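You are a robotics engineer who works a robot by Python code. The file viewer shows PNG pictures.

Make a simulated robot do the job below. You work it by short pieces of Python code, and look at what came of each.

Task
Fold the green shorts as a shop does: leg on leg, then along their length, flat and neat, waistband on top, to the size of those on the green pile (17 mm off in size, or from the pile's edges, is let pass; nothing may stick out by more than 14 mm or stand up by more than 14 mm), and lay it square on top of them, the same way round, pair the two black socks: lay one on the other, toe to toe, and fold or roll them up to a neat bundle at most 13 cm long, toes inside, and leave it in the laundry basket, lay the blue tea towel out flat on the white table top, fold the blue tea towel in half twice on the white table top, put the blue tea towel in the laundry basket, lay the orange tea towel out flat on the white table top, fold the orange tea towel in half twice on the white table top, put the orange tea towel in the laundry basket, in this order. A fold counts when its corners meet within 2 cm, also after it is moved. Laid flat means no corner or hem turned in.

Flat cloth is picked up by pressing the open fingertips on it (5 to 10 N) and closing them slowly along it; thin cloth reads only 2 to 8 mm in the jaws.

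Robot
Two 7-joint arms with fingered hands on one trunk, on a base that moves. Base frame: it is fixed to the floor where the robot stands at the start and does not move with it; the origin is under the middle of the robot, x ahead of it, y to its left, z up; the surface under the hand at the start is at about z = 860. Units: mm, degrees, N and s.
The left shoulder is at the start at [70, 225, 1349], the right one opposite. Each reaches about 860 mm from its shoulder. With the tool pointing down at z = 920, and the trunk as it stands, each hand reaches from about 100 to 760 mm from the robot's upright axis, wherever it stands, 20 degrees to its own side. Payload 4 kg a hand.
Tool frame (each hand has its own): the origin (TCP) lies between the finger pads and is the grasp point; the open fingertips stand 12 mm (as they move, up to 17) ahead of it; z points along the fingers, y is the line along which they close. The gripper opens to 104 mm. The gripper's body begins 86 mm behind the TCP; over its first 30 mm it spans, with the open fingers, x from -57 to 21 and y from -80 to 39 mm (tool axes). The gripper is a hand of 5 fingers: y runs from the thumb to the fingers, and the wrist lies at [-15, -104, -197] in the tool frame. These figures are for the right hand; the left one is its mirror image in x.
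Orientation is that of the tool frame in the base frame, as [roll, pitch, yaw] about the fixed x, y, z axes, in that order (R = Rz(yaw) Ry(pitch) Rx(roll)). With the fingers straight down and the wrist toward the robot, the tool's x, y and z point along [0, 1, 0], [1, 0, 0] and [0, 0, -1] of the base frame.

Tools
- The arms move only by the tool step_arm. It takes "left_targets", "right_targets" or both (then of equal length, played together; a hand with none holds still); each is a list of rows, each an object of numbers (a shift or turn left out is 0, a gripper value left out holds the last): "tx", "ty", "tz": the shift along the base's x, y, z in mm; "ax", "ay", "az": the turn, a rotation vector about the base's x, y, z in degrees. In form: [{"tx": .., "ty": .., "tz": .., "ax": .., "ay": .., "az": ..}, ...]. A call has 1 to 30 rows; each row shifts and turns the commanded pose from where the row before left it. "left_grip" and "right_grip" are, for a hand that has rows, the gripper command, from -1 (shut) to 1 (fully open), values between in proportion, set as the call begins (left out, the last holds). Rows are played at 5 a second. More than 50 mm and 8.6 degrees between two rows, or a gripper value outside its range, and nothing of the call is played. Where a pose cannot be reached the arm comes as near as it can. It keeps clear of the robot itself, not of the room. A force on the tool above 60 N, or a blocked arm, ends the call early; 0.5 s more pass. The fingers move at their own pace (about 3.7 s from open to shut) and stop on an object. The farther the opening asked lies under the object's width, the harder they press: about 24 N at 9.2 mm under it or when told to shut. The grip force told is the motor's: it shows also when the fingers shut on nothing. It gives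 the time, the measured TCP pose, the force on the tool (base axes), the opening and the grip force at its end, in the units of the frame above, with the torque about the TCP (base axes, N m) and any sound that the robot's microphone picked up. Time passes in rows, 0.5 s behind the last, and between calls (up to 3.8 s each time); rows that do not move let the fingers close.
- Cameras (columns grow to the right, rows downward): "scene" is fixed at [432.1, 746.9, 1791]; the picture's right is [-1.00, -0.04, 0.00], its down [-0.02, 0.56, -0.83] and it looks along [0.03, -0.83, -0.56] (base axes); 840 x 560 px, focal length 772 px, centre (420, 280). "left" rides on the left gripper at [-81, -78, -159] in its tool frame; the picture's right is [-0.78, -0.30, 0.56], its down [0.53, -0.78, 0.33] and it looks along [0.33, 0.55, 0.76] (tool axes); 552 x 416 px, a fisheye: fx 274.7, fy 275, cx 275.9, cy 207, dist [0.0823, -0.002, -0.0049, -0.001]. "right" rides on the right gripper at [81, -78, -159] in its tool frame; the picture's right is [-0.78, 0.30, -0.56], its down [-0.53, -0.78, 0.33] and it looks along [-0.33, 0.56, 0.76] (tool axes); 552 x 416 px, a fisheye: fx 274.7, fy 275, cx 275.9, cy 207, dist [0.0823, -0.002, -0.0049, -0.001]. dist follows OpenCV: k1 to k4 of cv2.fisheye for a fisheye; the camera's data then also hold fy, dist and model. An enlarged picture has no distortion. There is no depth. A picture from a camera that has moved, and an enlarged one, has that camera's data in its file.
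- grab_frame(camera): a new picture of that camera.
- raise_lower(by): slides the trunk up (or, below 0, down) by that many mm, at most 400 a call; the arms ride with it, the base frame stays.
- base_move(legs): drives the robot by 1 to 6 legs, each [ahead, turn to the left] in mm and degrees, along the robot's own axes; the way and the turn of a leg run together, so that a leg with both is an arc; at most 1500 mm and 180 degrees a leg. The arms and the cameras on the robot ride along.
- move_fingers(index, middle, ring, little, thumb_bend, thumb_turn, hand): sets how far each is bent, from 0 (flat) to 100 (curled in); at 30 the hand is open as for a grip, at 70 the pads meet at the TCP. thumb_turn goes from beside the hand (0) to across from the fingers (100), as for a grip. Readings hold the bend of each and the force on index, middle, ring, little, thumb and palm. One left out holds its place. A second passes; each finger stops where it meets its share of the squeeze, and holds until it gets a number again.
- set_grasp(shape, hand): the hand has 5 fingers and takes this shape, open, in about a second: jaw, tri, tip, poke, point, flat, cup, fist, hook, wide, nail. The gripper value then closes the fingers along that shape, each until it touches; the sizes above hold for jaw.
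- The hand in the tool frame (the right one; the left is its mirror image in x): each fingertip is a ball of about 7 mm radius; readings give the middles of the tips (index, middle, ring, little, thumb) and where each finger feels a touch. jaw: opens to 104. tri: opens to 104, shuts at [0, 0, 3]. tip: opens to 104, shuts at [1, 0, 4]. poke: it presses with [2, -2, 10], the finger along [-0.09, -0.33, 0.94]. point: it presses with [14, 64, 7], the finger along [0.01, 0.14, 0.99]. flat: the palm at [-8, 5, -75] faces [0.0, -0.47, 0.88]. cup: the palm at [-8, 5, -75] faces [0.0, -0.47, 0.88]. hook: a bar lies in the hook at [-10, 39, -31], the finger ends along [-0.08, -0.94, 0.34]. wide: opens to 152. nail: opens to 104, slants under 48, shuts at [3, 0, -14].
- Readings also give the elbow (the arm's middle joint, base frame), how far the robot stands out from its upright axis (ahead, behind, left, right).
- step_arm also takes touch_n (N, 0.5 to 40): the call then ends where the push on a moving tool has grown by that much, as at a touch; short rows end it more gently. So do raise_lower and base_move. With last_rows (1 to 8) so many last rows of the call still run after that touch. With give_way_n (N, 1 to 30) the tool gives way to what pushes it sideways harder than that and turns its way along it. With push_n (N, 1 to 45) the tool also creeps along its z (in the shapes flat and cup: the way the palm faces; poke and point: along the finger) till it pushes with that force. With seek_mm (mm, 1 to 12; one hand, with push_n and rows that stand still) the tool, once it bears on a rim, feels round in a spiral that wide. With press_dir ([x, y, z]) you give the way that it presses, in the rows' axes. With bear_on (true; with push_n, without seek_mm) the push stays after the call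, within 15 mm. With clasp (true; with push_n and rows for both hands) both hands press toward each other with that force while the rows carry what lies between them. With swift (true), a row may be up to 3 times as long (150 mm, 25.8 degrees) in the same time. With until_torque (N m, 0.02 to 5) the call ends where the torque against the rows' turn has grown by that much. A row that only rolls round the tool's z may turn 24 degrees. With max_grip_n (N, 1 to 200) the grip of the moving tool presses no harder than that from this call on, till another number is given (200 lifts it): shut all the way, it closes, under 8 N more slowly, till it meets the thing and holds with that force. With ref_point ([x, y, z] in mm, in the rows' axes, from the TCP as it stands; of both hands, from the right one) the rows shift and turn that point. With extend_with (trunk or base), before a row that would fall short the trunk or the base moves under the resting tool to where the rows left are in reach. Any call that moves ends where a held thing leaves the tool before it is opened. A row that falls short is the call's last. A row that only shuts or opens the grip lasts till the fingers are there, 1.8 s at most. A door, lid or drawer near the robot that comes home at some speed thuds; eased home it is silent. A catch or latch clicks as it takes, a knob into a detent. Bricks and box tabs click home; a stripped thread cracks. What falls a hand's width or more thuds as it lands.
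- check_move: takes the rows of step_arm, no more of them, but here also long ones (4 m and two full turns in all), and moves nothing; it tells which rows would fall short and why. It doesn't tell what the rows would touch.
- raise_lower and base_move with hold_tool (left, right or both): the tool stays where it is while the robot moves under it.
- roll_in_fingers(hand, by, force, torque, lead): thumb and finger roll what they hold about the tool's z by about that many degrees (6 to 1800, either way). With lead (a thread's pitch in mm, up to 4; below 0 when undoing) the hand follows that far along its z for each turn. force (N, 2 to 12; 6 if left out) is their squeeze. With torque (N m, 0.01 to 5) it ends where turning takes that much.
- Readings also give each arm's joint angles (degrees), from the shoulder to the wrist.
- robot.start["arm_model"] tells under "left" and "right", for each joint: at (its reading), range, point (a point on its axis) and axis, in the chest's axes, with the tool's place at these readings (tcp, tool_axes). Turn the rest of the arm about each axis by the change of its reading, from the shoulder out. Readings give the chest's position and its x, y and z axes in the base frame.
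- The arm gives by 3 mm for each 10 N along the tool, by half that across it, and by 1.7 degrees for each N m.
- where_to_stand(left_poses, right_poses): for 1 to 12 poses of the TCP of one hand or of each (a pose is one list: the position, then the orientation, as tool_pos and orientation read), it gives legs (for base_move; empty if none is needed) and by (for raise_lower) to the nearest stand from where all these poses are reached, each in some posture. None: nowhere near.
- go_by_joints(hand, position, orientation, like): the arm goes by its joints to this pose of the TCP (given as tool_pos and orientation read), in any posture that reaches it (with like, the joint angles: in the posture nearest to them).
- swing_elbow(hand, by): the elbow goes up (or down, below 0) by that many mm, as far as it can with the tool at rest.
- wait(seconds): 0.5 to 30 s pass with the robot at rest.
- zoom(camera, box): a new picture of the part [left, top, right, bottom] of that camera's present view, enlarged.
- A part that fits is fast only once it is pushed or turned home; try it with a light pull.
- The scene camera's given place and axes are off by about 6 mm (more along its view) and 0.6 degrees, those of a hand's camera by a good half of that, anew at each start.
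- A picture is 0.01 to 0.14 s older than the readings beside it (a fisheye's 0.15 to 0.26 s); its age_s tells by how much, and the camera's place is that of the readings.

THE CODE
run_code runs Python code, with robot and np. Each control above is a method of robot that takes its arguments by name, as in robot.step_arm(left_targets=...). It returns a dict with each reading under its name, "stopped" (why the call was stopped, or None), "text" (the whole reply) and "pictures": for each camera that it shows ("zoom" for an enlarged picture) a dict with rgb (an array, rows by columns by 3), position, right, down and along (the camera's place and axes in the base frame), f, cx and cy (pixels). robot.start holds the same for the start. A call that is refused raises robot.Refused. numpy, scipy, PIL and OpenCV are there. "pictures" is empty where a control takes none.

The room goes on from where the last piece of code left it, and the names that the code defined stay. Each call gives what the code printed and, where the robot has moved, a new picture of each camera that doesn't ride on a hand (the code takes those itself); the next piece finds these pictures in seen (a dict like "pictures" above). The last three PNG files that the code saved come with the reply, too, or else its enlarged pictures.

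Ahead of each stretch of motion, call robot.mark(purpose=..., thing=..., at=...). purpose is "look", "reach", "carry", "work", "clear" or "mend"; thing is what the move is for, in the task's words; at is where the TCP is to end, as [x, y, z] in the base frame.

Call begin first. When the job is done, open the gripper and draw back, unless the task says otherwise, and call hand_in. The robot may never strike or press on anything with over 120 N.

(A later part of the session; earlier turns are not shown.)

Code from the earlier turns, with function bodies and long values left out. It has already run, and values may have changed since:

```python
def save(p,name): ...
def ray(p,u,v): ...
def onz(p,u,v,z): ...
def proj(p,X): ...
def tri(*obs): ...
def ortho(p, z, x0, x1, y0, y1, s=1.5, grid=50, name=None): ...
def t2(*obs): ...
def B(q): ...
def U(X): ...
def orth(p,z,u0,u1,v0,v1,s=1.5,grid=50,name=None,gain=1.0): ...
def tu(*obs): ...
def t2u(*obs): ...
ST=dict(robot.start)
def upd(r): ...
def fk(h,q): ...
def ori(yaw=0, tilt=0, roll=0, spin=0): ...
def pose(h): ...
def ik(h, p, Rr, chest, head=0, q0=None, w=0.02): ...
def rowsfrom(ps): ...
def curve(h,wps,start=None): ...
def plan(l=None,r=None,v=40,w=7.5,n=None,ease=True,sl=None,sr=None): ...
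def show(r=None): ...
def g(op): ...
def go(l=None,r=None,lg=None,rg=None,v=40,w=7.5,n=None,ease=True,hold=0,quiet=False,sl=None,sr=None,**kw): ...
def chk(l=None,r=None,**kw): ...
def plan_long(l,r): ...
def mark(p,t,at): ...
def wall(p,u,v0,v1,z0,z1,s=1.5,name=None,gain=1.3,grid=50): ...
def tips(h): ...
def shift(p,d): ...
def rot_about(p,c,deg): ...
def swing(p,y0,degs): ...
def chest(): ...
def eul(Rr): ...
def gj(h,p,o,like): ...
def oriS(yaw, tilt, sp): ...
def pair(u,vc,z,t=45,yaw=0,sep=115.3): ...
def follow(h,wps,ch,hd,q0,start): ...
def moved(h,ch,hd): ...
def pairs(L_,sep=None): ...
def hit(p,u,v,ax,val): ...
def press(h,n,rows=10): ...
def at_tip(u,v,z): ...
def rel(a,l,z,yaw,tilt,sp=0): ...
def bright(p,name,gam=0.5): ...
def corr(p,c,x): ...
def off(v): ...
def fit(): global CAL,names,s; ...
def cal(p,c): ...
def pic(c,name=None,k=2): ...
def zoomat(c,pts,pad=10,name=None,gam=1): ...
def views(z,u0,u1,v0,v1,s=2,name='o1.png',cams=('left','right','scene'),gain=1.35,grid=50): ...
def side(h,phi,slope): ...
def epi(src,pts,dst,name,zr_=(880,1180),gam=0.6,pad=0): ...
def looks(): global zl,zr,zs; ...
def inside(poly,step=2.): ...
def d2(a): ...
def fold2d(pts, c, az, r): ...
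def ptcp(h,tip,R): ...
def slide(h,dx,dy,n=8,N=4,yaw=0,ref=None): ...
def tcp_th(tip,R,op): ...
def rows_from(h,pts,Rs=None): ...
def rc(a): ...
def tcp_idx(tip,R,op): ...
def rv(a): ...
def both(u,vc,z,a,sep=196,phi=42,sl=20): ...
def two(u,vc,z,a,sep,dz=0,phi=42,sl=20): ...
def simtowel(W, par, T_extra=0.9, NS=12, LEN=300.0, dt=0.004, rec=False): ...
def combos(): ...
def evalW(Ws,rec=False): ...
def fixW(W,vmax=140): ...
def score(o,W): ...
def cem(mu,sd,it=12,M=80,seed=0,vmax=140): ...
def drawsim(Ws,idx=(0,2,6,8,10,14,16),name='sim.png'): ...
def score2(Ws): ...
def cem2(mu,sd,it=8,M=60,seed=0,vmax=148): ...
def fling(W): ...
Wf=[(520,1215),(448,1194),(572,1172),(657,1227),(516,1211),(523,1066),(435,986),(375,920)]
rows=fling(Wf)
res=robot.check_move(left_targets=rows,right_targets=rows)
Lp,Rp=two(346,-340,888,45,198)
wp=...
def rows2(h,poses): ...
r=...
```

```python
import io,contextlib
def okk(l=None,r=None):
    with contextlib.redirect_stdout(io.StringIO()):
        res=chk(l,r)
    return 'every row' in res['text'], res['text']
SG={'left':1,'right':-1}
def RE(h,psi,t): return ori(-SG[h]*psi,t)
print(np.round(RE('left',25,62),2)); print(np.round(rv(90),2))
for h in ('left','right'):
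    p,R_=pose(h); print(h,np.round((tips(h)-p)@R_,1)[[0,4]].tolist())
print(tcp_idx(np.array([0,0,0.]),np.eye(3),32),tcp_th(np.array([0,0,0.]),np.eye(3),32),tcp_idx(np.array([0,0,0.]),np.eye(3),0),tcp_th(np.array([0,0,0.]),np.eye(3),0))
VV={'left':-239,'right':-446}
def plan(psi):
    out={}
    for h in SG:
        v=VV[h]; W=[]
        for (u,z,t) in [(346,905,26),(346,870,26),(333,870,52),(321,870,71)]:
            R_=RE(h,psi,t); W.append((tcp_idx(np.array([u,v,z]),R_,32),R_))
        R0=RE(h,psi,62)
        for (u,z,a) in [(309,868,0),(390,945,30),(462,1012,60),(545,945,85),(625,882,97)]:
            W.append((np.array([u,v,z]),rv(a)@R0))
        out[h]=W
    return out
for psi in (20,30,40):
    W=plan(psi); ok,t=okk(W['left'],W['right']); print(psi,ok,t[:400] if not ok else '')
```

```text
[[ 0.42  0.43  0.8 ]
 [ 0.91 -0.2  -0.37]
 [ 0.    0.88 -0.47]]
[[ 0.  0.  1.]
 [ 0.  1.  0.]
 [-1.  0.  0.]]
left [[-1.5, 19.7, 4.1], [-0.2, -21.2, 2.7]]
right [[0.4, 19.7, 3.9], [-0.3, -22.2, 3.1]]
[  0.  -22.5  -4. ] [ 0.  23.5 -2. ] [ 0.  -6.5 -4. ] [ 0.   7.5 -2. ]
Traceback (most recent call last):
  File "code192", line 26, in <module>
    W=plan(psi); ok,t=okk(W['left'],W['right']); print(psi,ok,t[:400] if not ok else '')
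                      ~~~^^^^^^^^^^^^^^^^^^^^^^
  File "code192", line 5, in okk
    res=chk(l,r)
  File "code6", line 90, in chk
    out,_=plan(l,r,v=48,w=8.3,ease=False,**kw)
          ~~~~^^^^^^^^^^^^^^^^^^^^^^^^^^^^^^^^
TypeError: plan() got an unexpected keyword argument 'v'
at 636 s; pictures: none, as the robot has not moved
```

```python
import linecache,re
found=[]
for k in list(linecache.cache.keys()):
    if k.startswith('code'):
        src=''.join(linecache.getlines(k))
        if re.search(r'^def plan\(',src,re.M): found.append(k)
print(found)
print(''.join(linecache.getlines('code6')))
```

```text
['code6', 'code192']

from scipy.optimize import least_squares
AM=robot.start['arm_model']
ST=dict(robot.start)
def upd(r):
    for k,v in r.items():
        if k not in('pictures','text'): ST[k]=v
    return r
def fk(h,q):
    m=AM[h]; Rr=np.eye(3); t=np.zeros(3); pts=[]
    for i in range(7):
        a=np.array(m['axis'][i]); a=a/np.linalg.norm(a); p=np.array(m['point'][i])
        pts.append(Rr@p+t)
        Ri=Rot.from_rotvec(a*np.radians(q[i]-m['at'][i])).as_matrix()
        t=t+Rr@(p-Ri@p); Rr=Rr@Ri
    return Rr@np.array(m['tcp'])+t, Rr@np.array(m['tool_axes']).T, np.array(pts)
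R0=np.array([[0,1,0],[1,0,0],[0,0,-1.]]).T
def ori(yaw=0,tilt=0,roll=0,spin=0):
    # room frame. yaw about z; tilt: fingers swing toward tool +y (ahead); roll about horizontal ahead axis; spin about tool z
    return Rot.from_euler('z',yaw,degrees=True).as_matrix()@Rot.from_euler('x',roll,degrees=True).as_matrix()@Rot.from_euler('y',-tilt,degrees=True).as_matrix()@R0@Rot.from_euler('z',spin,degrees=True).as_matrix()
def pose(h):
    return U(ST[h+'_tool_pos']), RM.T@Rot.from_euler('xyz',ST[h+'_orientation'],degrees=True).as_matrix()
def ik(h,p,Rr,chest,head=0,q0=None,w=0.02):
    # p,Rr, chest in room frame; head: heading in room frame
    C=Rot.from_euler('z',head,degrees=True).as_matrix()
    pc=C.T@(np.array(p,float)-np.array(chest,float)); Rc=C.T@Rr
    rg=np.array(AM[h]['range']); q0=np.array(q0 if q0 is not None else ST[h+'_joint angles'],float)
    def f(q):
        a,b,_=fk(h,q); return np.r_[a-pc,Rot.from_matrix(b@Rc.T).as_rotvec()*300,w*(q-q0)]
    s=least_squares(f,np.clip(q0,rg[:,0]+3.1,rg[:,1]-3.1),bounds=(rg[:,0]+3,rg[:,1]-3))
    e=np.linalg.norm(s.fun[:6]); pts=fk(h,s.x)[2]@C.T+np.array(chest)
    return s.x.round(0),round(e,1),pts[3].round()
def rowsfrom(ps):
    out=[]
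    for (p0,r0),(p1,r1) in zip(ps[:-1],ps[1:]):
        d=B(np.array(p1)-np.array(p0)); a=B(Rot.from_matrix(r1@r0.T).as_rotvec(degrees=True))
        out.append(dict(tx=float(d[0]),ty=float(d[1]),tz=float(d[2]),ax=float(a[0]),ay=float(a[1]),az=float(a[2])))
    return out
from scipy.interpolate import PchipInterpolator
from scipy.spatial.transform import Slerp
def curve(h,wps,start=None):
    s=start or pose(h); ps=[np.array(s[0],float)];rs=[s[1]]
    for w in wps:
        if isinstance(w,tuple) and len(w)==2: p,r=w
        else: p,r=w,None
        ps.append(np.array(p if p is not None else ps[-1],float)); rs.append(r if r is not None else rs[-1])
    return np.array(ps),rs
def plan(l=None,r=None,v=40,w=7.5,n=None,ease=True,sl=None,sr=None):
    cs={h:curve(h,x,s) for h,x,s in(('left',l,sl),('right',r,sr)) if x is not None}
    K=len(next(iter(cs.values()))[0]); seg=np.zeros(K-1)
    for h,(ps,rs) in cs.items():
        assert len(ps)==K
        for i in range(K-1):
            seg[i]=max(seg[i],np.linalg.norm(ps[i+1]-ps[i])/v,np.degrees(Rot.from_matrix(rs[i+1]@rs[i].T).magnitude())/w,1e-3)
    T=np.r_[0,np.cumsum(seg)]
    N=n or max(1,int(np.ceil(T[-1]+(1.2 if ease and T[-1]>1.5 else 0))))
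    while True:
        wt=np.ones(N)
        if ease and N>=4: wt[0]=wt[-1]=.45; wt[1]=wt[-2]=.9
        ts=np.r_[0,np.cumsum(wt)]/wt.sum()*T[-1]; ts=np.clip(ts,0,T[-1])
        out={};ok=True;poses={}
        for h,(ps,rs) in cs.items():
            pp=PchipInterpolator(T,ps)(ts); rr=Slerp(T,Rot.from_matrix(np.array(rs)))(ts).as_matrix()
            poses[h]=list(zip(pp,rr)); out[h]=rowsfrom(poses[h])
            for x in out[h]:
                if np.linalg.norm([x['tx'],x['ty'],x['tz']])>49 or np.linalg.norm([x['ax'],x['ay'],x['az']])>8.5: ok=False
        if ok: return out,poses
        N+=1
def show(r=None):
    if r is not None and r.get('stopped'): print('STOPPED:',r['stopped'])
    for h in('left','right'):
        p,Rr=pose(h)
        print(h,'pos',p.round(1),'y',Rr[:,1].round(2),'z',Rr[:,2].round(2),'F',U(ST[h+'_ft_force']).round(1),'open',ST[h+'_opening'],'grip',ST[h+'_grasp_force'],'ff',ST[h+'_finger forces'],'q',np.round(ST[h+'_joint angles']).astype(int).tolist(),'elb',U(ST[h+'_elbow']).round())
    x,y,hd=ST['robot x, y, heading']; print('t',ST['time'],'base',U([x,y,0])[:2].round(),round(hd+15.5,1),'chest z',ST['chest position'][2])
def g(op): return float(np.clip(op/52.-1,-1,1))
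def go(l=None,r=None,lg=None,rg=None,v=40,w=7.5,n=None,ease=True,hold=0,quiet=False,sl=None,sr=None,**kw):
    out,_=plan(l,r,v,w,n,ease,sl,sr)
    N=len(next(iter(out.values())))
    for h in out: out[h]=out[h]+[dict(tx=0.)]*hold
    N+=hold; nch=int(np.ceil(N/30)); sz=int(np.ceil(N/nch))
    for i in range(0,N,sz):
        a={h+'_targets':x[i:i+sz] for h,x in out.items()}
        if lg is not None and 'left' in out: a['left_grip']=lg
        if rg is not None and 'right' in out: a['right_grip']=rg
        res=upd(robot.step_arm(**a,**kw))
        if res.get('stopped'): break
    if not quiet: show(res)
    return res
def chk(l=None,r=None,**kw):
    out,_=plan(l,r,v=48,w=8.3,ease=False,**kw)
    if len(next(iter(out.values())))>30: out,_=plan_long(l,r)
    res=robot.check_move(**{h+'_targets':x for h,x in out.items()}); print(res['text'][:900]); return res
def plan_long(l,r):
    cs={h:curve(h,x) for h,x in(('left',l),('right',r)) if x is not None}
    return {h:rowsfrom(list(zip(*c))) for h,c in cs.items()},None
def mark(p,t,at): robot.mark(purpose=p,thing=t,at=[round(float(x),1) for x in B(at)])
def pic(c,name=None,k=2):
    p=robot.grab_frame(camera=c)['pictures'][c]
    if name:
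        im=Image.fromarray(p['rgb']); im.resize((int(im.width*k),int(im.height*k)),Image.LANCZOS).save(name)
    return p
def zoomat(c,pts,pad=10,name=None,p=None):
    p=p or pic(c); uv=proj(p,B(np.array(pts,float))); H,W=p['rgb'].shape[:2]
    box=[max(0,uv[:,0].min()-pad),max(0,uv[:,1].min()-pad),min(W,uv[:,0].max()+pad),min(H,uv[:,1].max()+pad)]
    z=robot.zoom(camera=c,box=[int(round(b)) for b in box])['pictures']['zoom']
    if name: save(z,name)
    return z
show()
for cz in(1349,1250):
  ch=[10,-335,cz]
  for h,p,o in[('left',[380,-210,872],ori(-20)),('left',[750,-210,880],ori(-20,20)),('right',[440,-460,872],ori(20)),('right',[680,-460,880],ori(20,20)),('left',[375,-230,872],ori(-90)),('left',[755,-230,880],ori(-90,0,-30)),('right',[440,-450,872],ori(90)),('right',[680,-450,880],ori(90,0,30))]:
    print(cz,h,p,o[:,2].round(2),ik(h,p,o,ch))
at 636 s; pictures: none, as the robot has not moved
```

```python
src=''.join(linecache.getlines('code6'))
exec(src[src.index('def plan(l=None'):src.index('def show(')])
def f1path(psi):
    out={}
    for h in SG:
        v=VV[h]; W_=[]
        for (u,z_,t) in [(346,905,26),(346,870,26),(333,870,52),(321,870,71)]:
            R_=RE(h,psi,t); W_.append((tcp_idx(np.array([u,v,z_]),R_,32),R_))
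        Rg=RE(h,psi,62)
        for (u,z_,a) in [(309,868,0),(390,945,30),(462,1012,60),(545,945,85),(625,882,97)]:
            W_.append((np.array([u,v,z_]),rv(a)@Rg))
        out[h]=W_
    return out
for psi in (20,30,40):
    W_=f1path(psi); ok,t=okk(W_['left'],W_['right']); print(psi,ok,t[:700] if not ok else '')
```

```text
20 True 
30 True 
40 False right hand would fall short: row 9 (row 9: the arm is stretched; short by 4.0 mm and 0.0 degrees; the last pose is in reach with the trunk moved by -150.0 mm; with extend_with the robot looks for a place from which the rows are in reach)
left fingertips at the last pose, as now bent (base frame): [[550.0, -411.0, 871.0], [568.0, -370.0, 907.0], [574.0, -353.0, 903.0], [579.0, -342.0, 901.0], [521.0, -389.0, 890.0]]
right fingertips at the last pose, as now bent (base frame): [[500.0, -592.0, 870.0], [495.0, -636.0, 907.0], [491.0, -654.0, 904.0], [490.0, -666.0, 901.0], [463.0, -596.0, 890.0]]
at 636 s; pictures: scene
```

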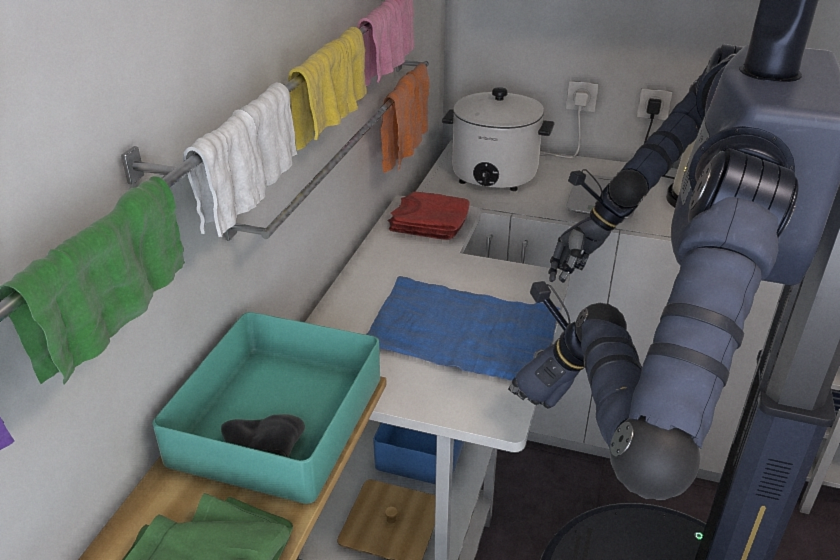

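```python
VV={'left':-238,'right':-445}; PSI=25
def ip(h,u,z_,t,op,v=None,psi=None):
    R_=RE(h,PSI if psi is None else psi,t); return (tcp_idx(np.array([u,VV[h] if v is None else v,z_],float),R_,op),R_)
def tp(h,u,z_,t,op,v=None,psi=None):
    R_=RE(h,PSI if psi is None else psi,t); return (tcp_th(np.array([u,VV[h] if v is None else v,z_],float),R_,op),R_)
Wl=[ip('left',349,912,33,48),ip('left',353,872,35,48)]; Wr=[ip('right',349,912,33,48),ip('right',353,872,35,48)]
ok,t=okk(Wl,Wr); print(ok)
_,pp=plan(Wl,Wr,v=14)
for h in SG:
    print(h,[ (np.round(p+R_@[0,30.5,4]).astype(int)[[0,2]].tolist(),np.round(p+R_@[0,-31.5,2]).astype(int)[[0,2]].tolist()) for p,R_ in pp[h]])
if ok:
    mark('reach','blue tea towel',Wl[-1][0])
    r=go(Wl,Wr,lg=g(48),rg=g(48),v=14)
    print(tips('left')[[0,4]],tips('right')[[0,4]])
```

```text
True
left [([353, 899], [320, 933]), ([353, 900], [317, 932]), ([353, 902], [313, 929]), ([354, 905], [308, 926]), ([354, 907], [305, 922]), ([354, 909], [301, 919]), ([355, 911], [299, 915]), ([355, 913], [297, 910]), ([355, 914], [296, 906]), ([355, 915], [295, 902]), ([354, 916], [295, 898]), ([354, 916], [296, 894]), ([353, 915], [297, 890]), ([351, 914], [298, 885]), ([350, 913], [300, 881]), ([349, 908], [301, 876]), ([351, 895], [303, 862]), ([352, 879], [305, 846]), ([353, 872], [306, 838])]
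right [([352, 900], [319, 934]), ([352, 901], [317, 932]), ([353, 903], [312, 930]), ([353, 905], [308, 926]), ([354, 907], [304, 923]), ([354, 910], [301, 919]), ([355, 912], [299, 915]), ([355, 913], [297, 911]), ([355, 914], [296, 907]), ([355, 915], [295, 902]), ([354, 916], [295, 898]), ([354, 916], [296, 894]), ([353, 915], [297, 890]), ([351, 914], [298, 886]), ([350, 913], [300, 881]), ([349, 908], [301, 875]), ([351, 895], [303, 862]), ([352, 879], [305, 846]), ([353, 872], [306, 838])]
left pos [ 328.4 -227.4  857.8] y [ 0.74 -0.34  0.58] z [ 0.52 -0.25 -0.82] F [ 0.9 -0.4  1.6] open 46.7 grip 0.1 ff [0.1, 0.1, 0.0, 0.0, 0.0, 0.1] q [20, 44, -103, 110, -70, -65, 111] elb [ 174.  140. 1113.]
right pos [ 328.5 -456.1  857.8] y [0.74 0.35 0.57] z [ 0.52  0.24 -0.82] F [0.9 1.8 2.2] open 47.2 grip 0.0 ff [0.0, 0.0, 0.0, 0.1, 0.0, 0.1] q [3, 56, -80, 111, -83, -48, 120] elb [  91. -791. 1151.]
t 639.8 base [  16. -296.] -1.1 chest z 1348.7
[[ 353.9 -238.6  872.4]
 [ 306.2 -216.9  837.3]] [[ 353.8 -444.6  871.8]
 [ 306.3 -466.8  836.7]]
at 640 s; pictures: scene
```

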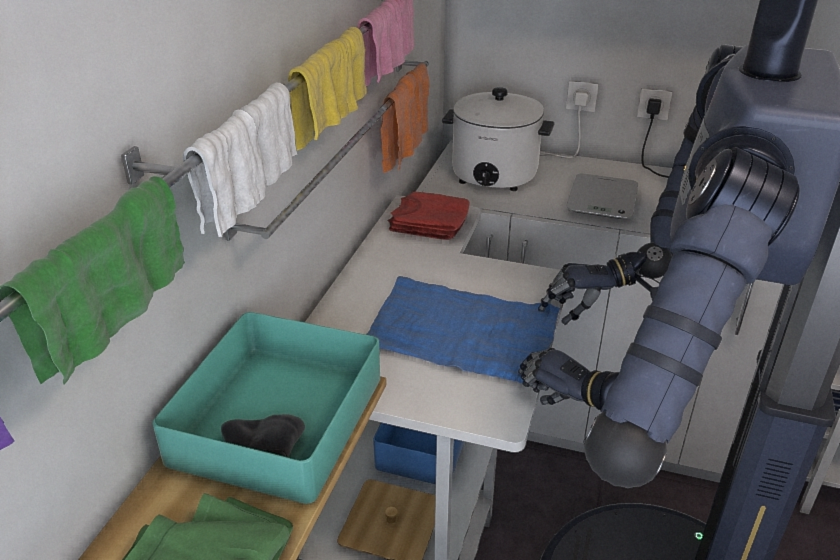

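```python
mark('work','blue tea towel',pose('left')[0]+[-28,0,-3])
d=B([-28/4,0,0]); rows=[dict(tx=0.)]*5+[dict(tx=float(d[0]),ty=float(d[1]))]*4
r=upd(robot.step_arm(left_targets=rows,right_targets=rows,push_n=4,press_dir=[0,0,-1])); show(r)
print(tips('left')[[0,4]],tips('right')[[0,4]])
pl=pic('left','l.png'); pr=pic('right','r.png')
z3=zoomat('scene',[(270,-200,820),(400,-200,864),(270,-490,864),(400,-490,900)],pad=10,name='z3.png',gam=0.8)
```

```text
left pos [ 300.8 -227.4  853.6] y [ 0.74 -0.34  0.58] z [ 0.52 -0.25 -0.82] F [3.  1.1 1.2] open 47.0 grip 0.1 ff [0.0, 0.0, 0.1, 0.1, 0.0, 0.1] q [17, 44, -104, 110, -73, -67, 112] elb [ 161.  139. 1108.]
right pos [ 300.6 -456.4  854.7] y [0.74 0.35 0.57] z [ 0.52  0.24 -0.82] F [0.2 1.7 2. ] open 47.2 grip 0.1 ff [0.0, 0.0, 0.0, 0.1, 0.0, 0.1] q [0, 57, -81, 111, -86, -51, 121] elb [  79. -792. 1151.]
t 642.0 base [  16. -296.] -1.1 chest z 1348.7
[[ 326.3 -238.6  868.2]
 [ 278.6 -216.8  833.1]] [[ 325.9 -445.   868.8]
 [ 278.4 -467.   833.6]]
at 642 s; pictures: scene, l.png, r.png, z3.png
```

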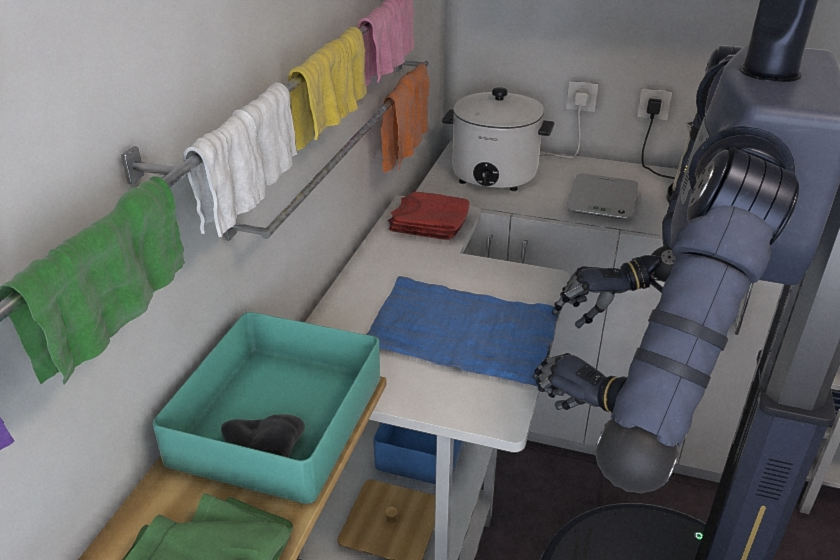

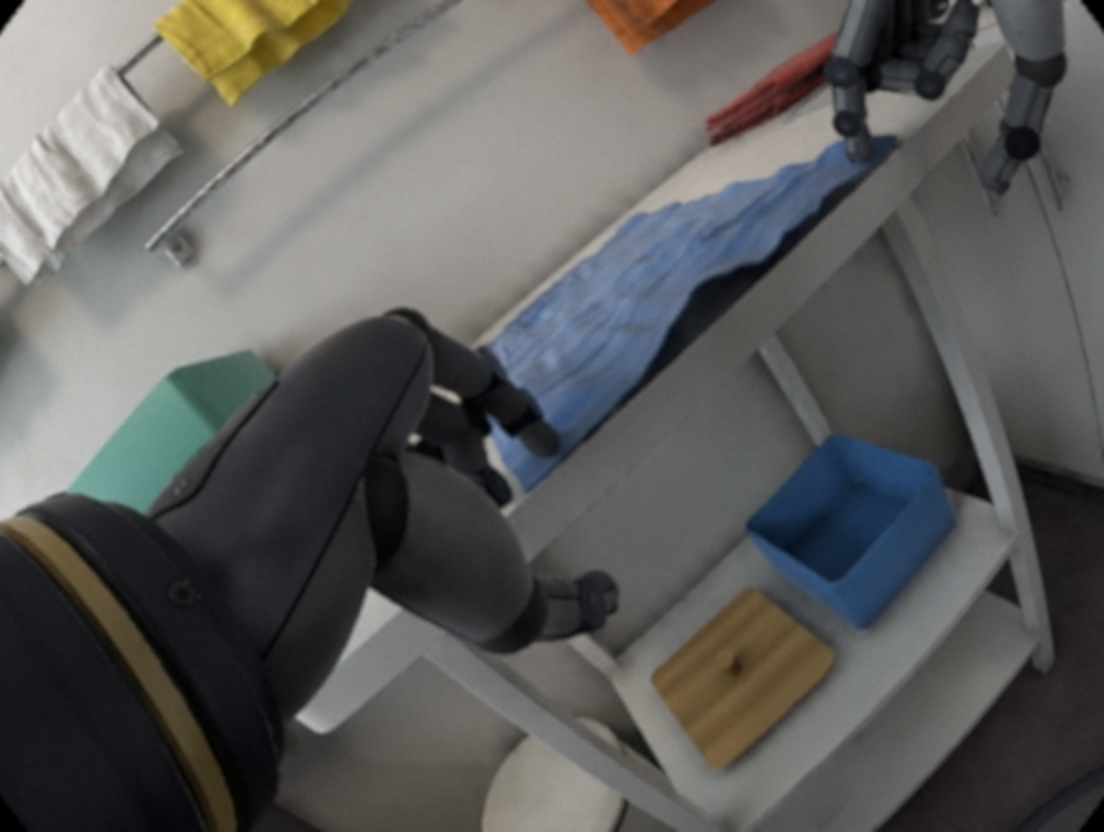

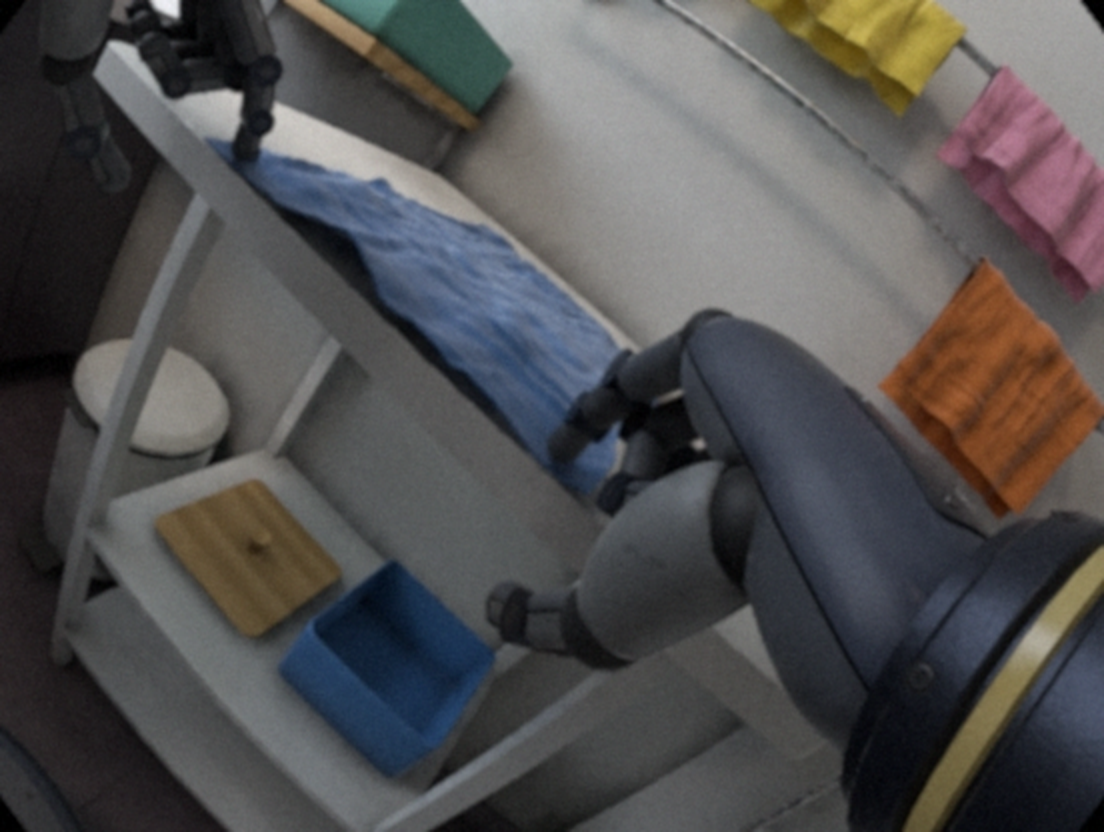

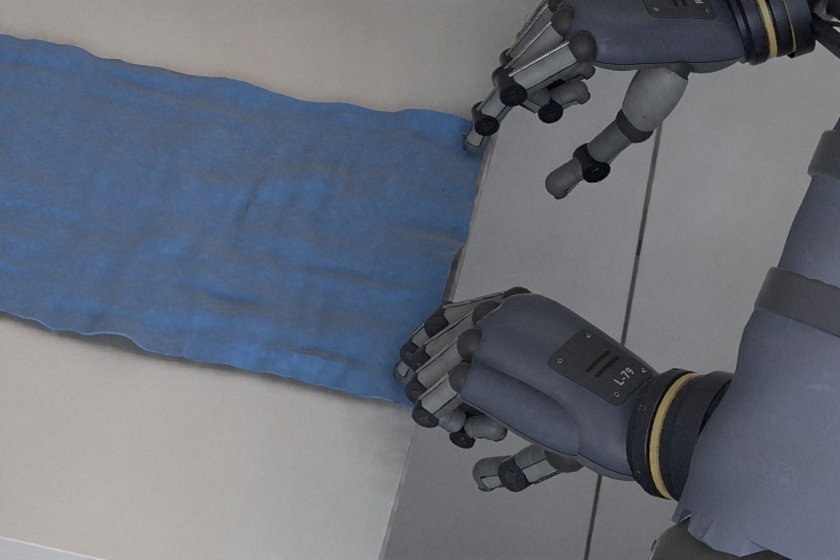

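```python
print(t2u((pl,697,287),(pr,352,237)))
z1=zoomat('left',[(320,-220,850),(320,-470,850),(320,-220,890),(320,-470,890)],pad=8,name='z1.png',gam=0.7)
z2=zoomat('right',[(320,-220,850),(320,-470,850),(320,-220,890),(320,-470,890)],pad=8,name='z2.png',gam=0.7)
z3=zoomat('left',[(300,-430,850),(360,-430,850),(300,-470,890),(360,-470,890)],pad=12,name='z3.png',gam=0.7)
```

```text
(array([ 320.6, -325.8,  875. ]), [0.0, 0.0])
at 642 s; pictures: z1.png, z2.png, z3.png
```

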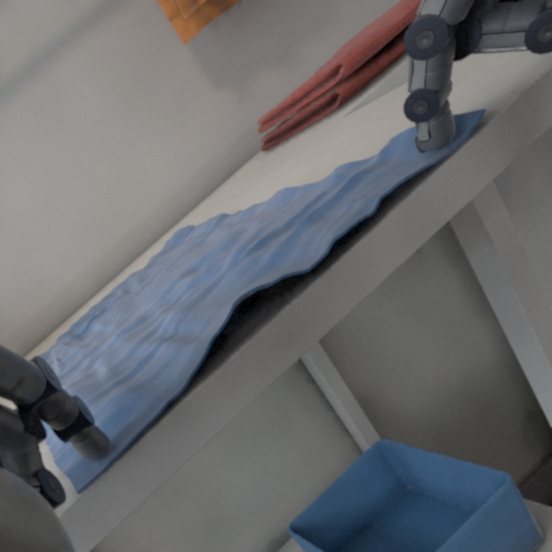

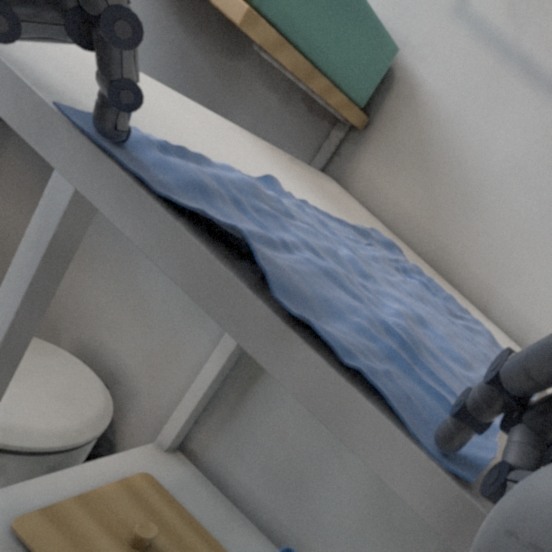

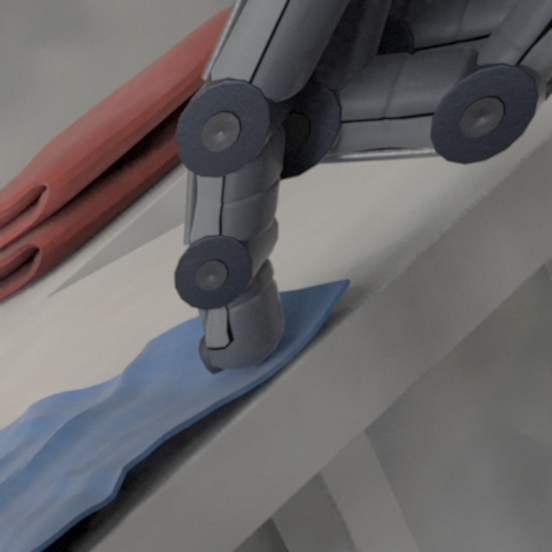

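```python
Wl=[ip('left',327,880,35,48,v=-255),ip('left',328,886,35,48,v=-310),ip('left',329,878,35,48,v=-327),ip('left',329,867.0,35,48,v=-328)]
Wr=[ip('right',330,875,35,48),ip('right',345,880,35,48),ip('right',353,880,35,48),ip('right',353,879,35,48)]
ok,t=okk(Wl,Wr); print(ok)
if ok:
    mark('work','blue tea towel',Wl[-1][0])
    r=go(Wl,Wr,v=14,hold=1)
    print(tips('left')[[0,4]],tips('right')[[0,4]])
    z2=zoomat('right',[(320,-220,850),(320,-470,850),(320,-220,890),(320,-470,890)],pad=8,name='z2.png',gam=0.7)
```

```text
True
left pos [ 303.9 -316.7  852.9] y [ 0.74 -0.34  0.57] z [ 0.52 -0.24 -0.82] F [1.2 1.3 1.9] open 47.4 grip 0.0 ff [0.0, 0.0, 0.1, 0.0, 0.1, 0.0] q [16, 30, -101, 105, -66, -69, 101] elb [ 168.   69. 1063.]
right pos [ 328.6 -456.6  864. ] y [0.74 0.34 0.58] z [ 0.52  0.24 -0.82] F [-1.3  2.9  2.9] open 47.2 grip 0.0 ff [0.0, 0.0, 0.0, 0.1, 0.0, 0.0] q [2, 57, -79, 112, -83, -48, 120] elb [  88. -792. 1153.]
t 644.1 base [  16. -296.] -1.1 chest z 1348.8
[[ 329.4 -328.   867.4]
 [ 281.6 -306.1  832.5]] [[ 353.9 -445.4  878.2]
 [ 306.4 -467.1  842.8]]
at 644 s; pictures: scene, z2.png
```

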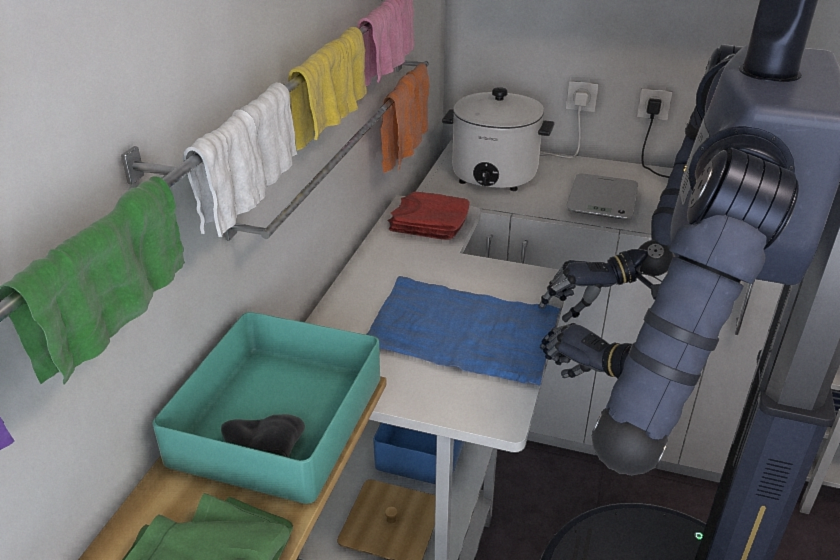

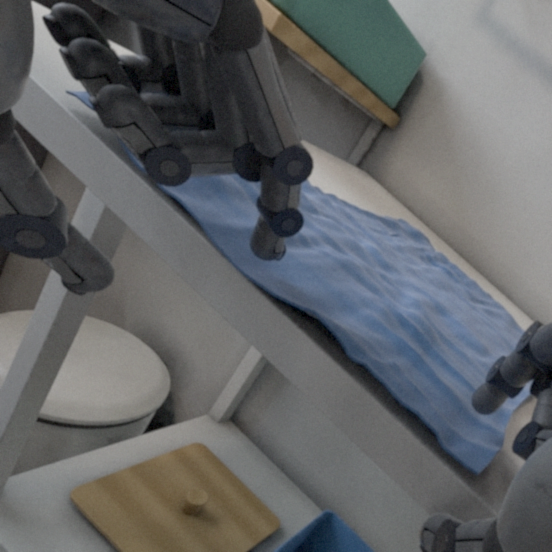

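```python
Wl=[ip('left',330,882,35,48,v=-324),ip('left',342,886,35,48,v=-280),ip('left',353,880,35,48)]
mark('reach','blue tea towel',Wl[-1][0])
r=go(Wl,None,v=18)
pl=pic('left'); pr=pic('right')
z1=zoomat('left',[(320,-220,850),(320,-470,850),(320,-220,890),(320,-470,890)],pad=8,name='z1.png',gam=0.7)
z2=zoomat('right',[(320,-220,850),(320,-470,850),(320,-220,890),(320,-470,890)],pad=8,name='z2.png',gam=0.7)
views(862,290,720,-500,-180,s=2,name='o1.png',cams=('scene',))
```

```text
left pos [ 328.6 -226.   865.6] y [ 0.74 -0.35  0.57] z [ 0.52 -0.24 -0.82] F [ 0.6 -1.3  2.2] open 47.0 grip 0.1 ff [0.0, 0.0, 0.0, 0.1, 0.0, 0.0] q [19, 46, -101, 112, -69, -64, 109] elb [ 169.  144. 1115.]
right pos [ 328.4 -456.6  864. ] y [0.74 0.34 0.58] z [ 0.52  0.24 -0.82] F [-1.3  2.9  3. ] open 47.2 grip 0.0 ff [0.1, 0.0, 0.0, 0.0, 0.0, 0.0] q [2, 57, -79, 112, -83, -48, 120] elb [  88. -793. 1153.]
t 646.1 base [  16. -296.] -1.1 chest z 1348.1
at 646 s; pictures: scene, z1.png, z2.png, o1.png
```

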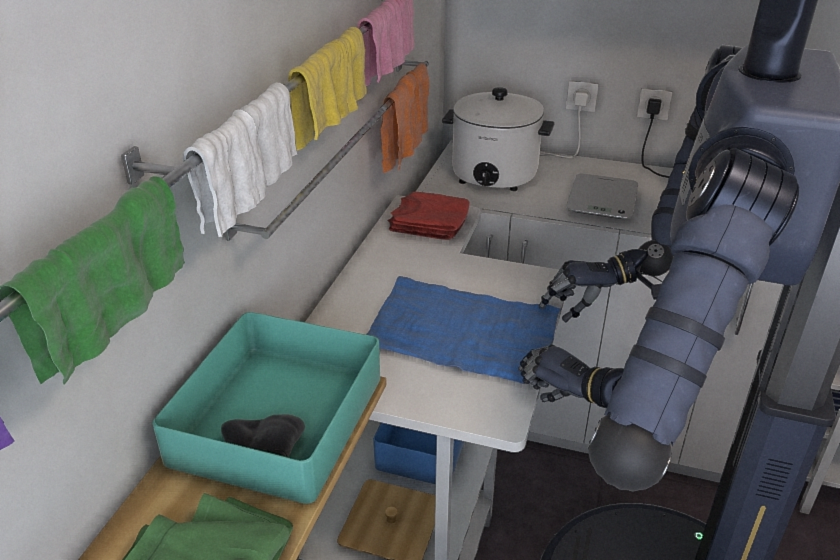

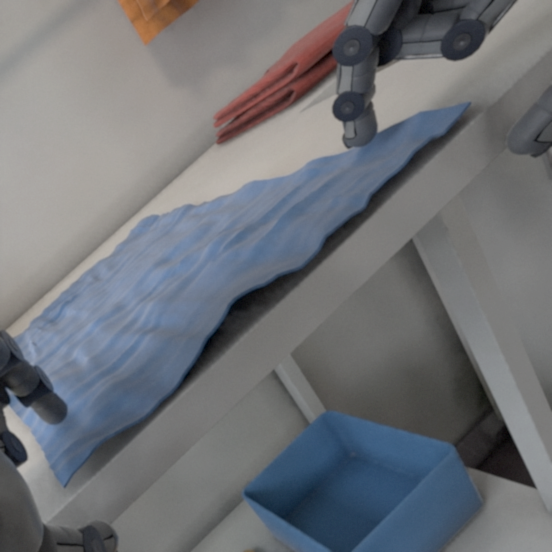

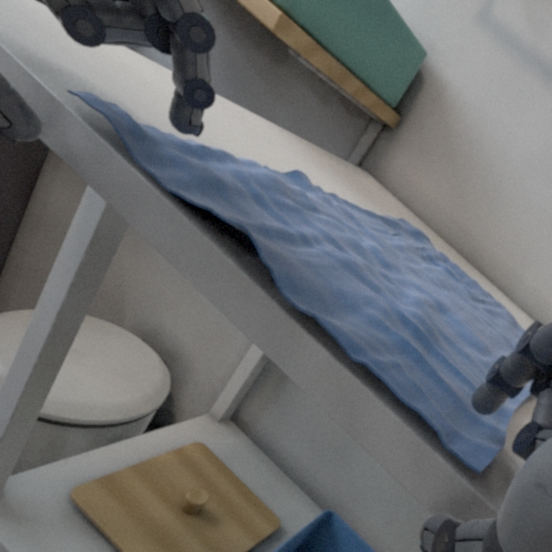

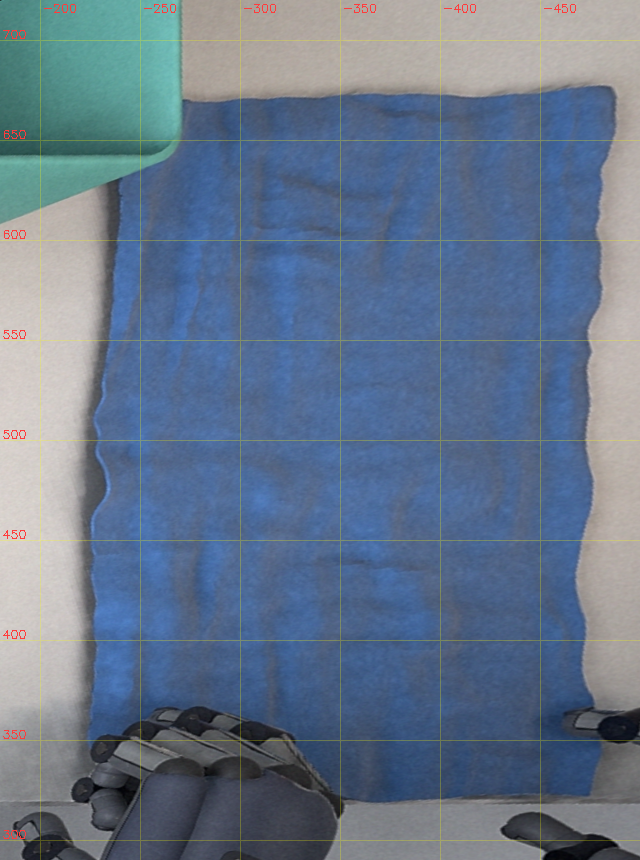

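```python
mark('work','blue tea towel',ip('left',325,865,35,48)[0])
r=go([ip('left',353,865.3,35,48)],[ip('right',353,865.0,35,48)],n=3,ease=False)
print(tips('left')[[0,4]],tips('right')[[0,4]])
fl,fr=ST['left_finger forces'][0],ST['right_finger forces'][0]
if min(fl,fr)>1.0:
    d=B([-28/4,0,0]); rows=[dict(tx=float(d[0]),ty=float(d[1]))]*4
    r=upd(robot.step_arm(left_targets=rows,right_targets=rows)); show(r)
    print(tips('left')[[0,4]],tips('right')[[0,4]])
    z1=zoomat('left',[(300,-220,830),(300,-470,830),(320,-220,890),(320,-470,890)],pad=8,name='z1.png',gam=0.7)
    z3=zoomat('scene',[(270,-200,820),(400,-200,864),(270,-490,864),(400,-490,900)],pad=10,name='z3.png',gam=0.8)
```

```text
left pos [ 328.2 -226.4  851.4] y [ 0.74 -0.34  0.58] z [ 0.52 -0.25 -0.82] F [1.8 1.  4.2] open 47.8 grip 0.2 ff [0.1, 0.0, 0.0, 0.0, 0.0, 0.1] q [19, 44, -102, 109, -71, -64, 113] elb [ 171.  138. 1111.]
right pos [ 328.3 -456.8  852. ] y [0.74 0.34 0.58] z [ 0.52  0.24 -0.82] F [-0.3  1.3  4.2] open 48.0 grip 0.1 ff [0.1, 0.0, 0.0, 0.1, 0.0, 0.1] q [2, 56, -80, 109, -84, -48, 122] elb [  89. -788. 1147.]
t 647.2 base [  16. -296.] -1.1 chest z 1349.1
[[ 353.8 -237.9  865.8]
 [ 306.1 -215.9  830.8]] [[ 353.7 -444.8  867.2]
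 [ 306.1 -467.2  830.7]]
at 647 s; pictures: scene
```

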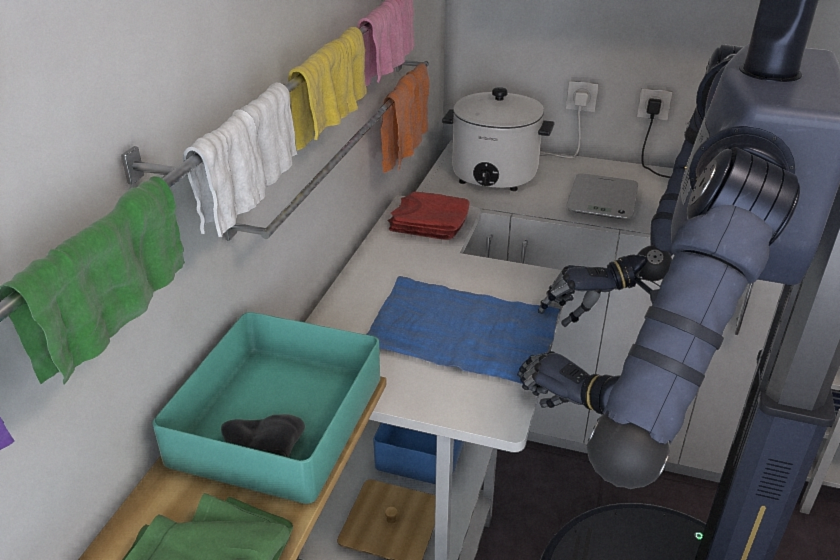

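```python
d=B([-28/4,0,0]); rows=[dict(tz=-1.5),dict(tx=0.)]+[dict(tx=float(d[0]),ty=float(d[1]))]*4
r=upd(robot.step_arm(left_targets=rows,right_targets=rows)); show(r)
print(tips('left')[[0,4]],tips('right')[[0,4]])
z1=zoomat('left',[(300,-220,830),(300,-470,830),(320,-220,890),(320,-470,890)],pad=8,name='z1.png',gam=0.7)
z2=zoomat('right',[(300,-220,830),(300,-470,830),(320,-220,890),(320,-470,890)],pad=8,name='z2.png',gam=0.7)
z3=zoomat('scene',[(270,-200,820),(400,-200,864),(270,-490,864),(400,-490,900)],pad=10,name='z3.png',gam=0.8)
```

```text
left pos [ 300.9 -226.5  851.5] y [ 0.74 -0.34  0.58] z [ 0.53 -0.25 -0.81] F [5.1 2.  3.8] open 48.2 grip 0.1 ff [0.1, 0.0, 0.0, 0.1, 0.1, 0.1] q [16, 44, -103, 109, -74, -67, 112] elb [ 158.  138. 1107.]
right pos [ 301.4 -456.7  851.4] y [0.74 0.34 0.58] z [ 0.52  0.24 -0.82] F [1.7 1.5 6.8] open 49.8 grip 0.1 ff [0.1, 0.1, 0.0, 0.0, 0.0, 0.1] q [-1, 56, -81, 110, -87, -51, 122] elb [  78. -789. 1149.]
t 648.9 base [  16. -296.] -1.1 chest z 1349.0
[[ 326.  -237.7  866.6]
 [ 278.8 -216.1  830.9]] [[ 326.8 -444.7  866.6]
 [ 278.5 -466.3  829.1]]
at 649 s; pictures: scene, z1.png, z2.png, z3.png
```

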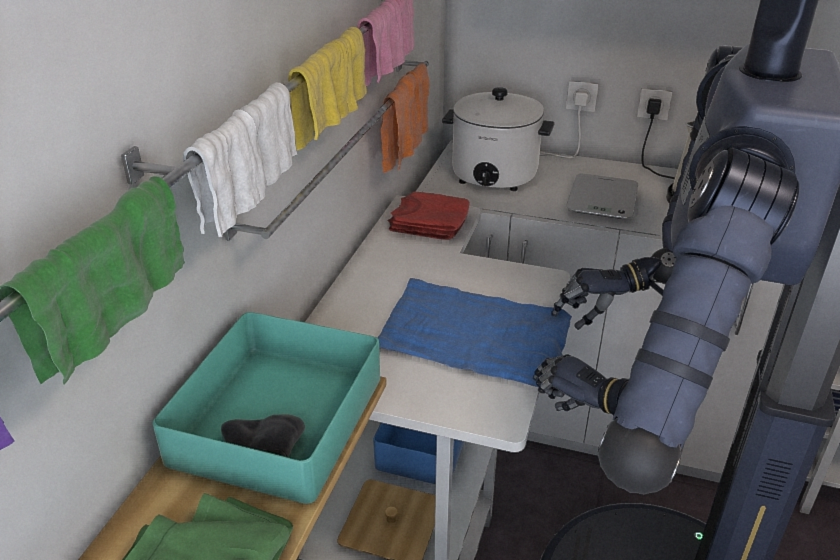

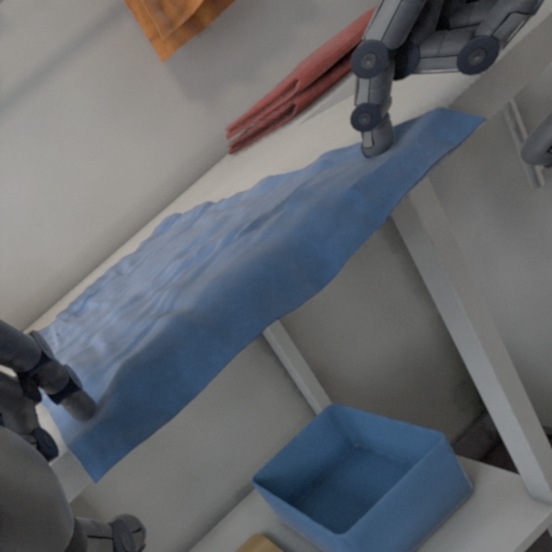

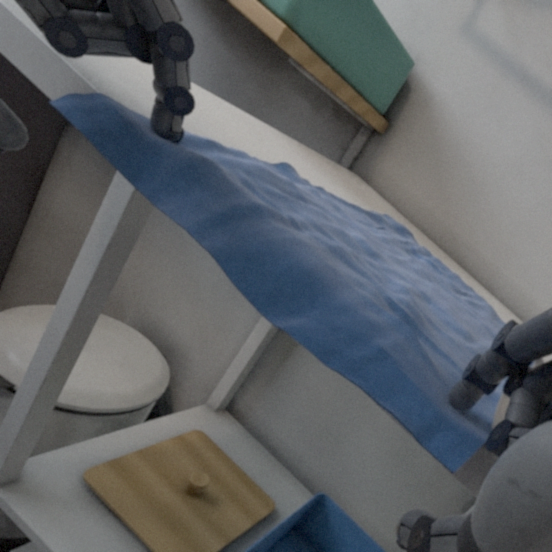

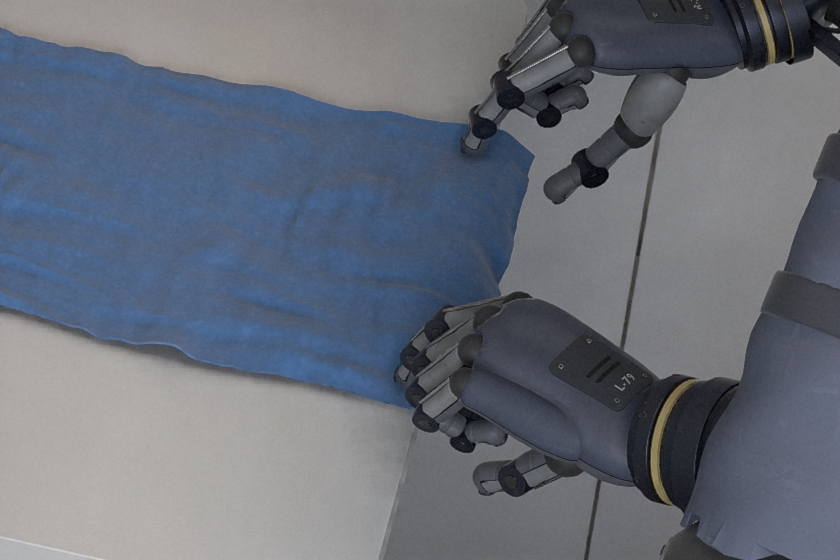

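```python
print('near-left',tu((z1,97,481),(z2,52,102)))
print('near-right',tu((z1,486,118),(z2,454,472),(z3,534,155)))
print('edge left side',tu((z1,65,443),(z2,100,95)))
print('edge right side',tu((z1,441,108),(z3,497,128)))
for uv in [(150,437),(200,393)]: print('hem L', hit(z1,*uv,0,299))
```

```text
near-left (array([ 290. , -222.2,  852.1]), [0.8, 0.8])
near-right (array([ 295.6, -466.5,  851.8]), [1.9, 1.1, 1.9])
edge left side (array([ 307.6, -222.2,  865.2]), [1.1, 1.1])
edge right side (array([ 319.9, -478.4,  859.1]), [0.3, 0.3])
hem L [ 299. -252.  845.]
hem L [ 299. -282.  844.]
at 649 s; pictures: none, as the robot has not moved
```

```python
VV={'left':-240,'right':-446}
def edge_A(h,v=None):
    s=SG[h]; v=VV[h] if v is None else v
    return [tp(h,281,832,38,46,v=v+s*21),tp(h,290,826,50,41,v=v+s*13),tp(h,306.5,828,64,36,v=v+s*2)]
def edge_B(h,v=None):
    v=VV[h] if v is None else v
    return [tp(h,306,858.5,62,0,v=v+SG[h]*2)]
A={h:edge_A(h) for h in SG}; Bq={h:edge_B(h) for h in SG}
ok,t=okk(A['left']+Bq['left'],A['right']+Bq['right']); print(ok,Bq['left'][0][0],Bq['right'][0][0])
if ok:
    mark('reach','blue tea towel',Bq['left'][0][0])
    r=go(A['left'],A['right'],lg=g(36),rg=g(36),v=12,w=7)
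    print(tips('left')[[0,4]],tips('right')[[0,4]])
    z1=zoomat('left',[(300,-220,820),(300,-470,820),(320,-220,890),(320,-470,890)],pad=8,name='z1.png',gam=0.6)
    z2=zoomat('right',[(300,-220,820),(300,-470,820),(320,-220,890),(320,-470,890)],pad=8,name='z2.png',gam=0.6)
```

```text
True [ 307.59069844 -238.74175486  866.06105007] [ 307.59069844 -447.25824514  866.06105007]
left pos [ 315.  -242.2  849.6] y [ 0.4  -0.19  0.9 ] z [ 0.81 -0.38 -0.44] F [2.6 2.6 1.4] open 33.4 grip 0.1 ff [0.1, 0.0, 0.0, 0.0, 0.0, 0.1] q [13, 32, -105, 82, -102, -86, 134] elb [ 154.   81. 1065.]
right pos [ 314.6 -443.5  850.2] y [0.4  0.19 0.9 ] z [ 0.81  0.38 -0.44] F [-0.6  1.6  3.7] open 35.4 grip 0.0 ff [0.0, 0.1, 0.1, 0.0, 0.0, 0.0] q [0, 43, -84, 83, -118, -76, 147] elb [  81. -735. 1092.]
t 650.6 base [  16. -296.] -1.1 chest z 1348.7
[[ 327.7 -248.6  870.5]
 [ 307.5 -238.2  824.7]] [[ 327.8 -437.1  871.4]
 [ 307.9 -447.6  826.4]]
at 651 s; pictures: scene, z1.png, z2.png
```

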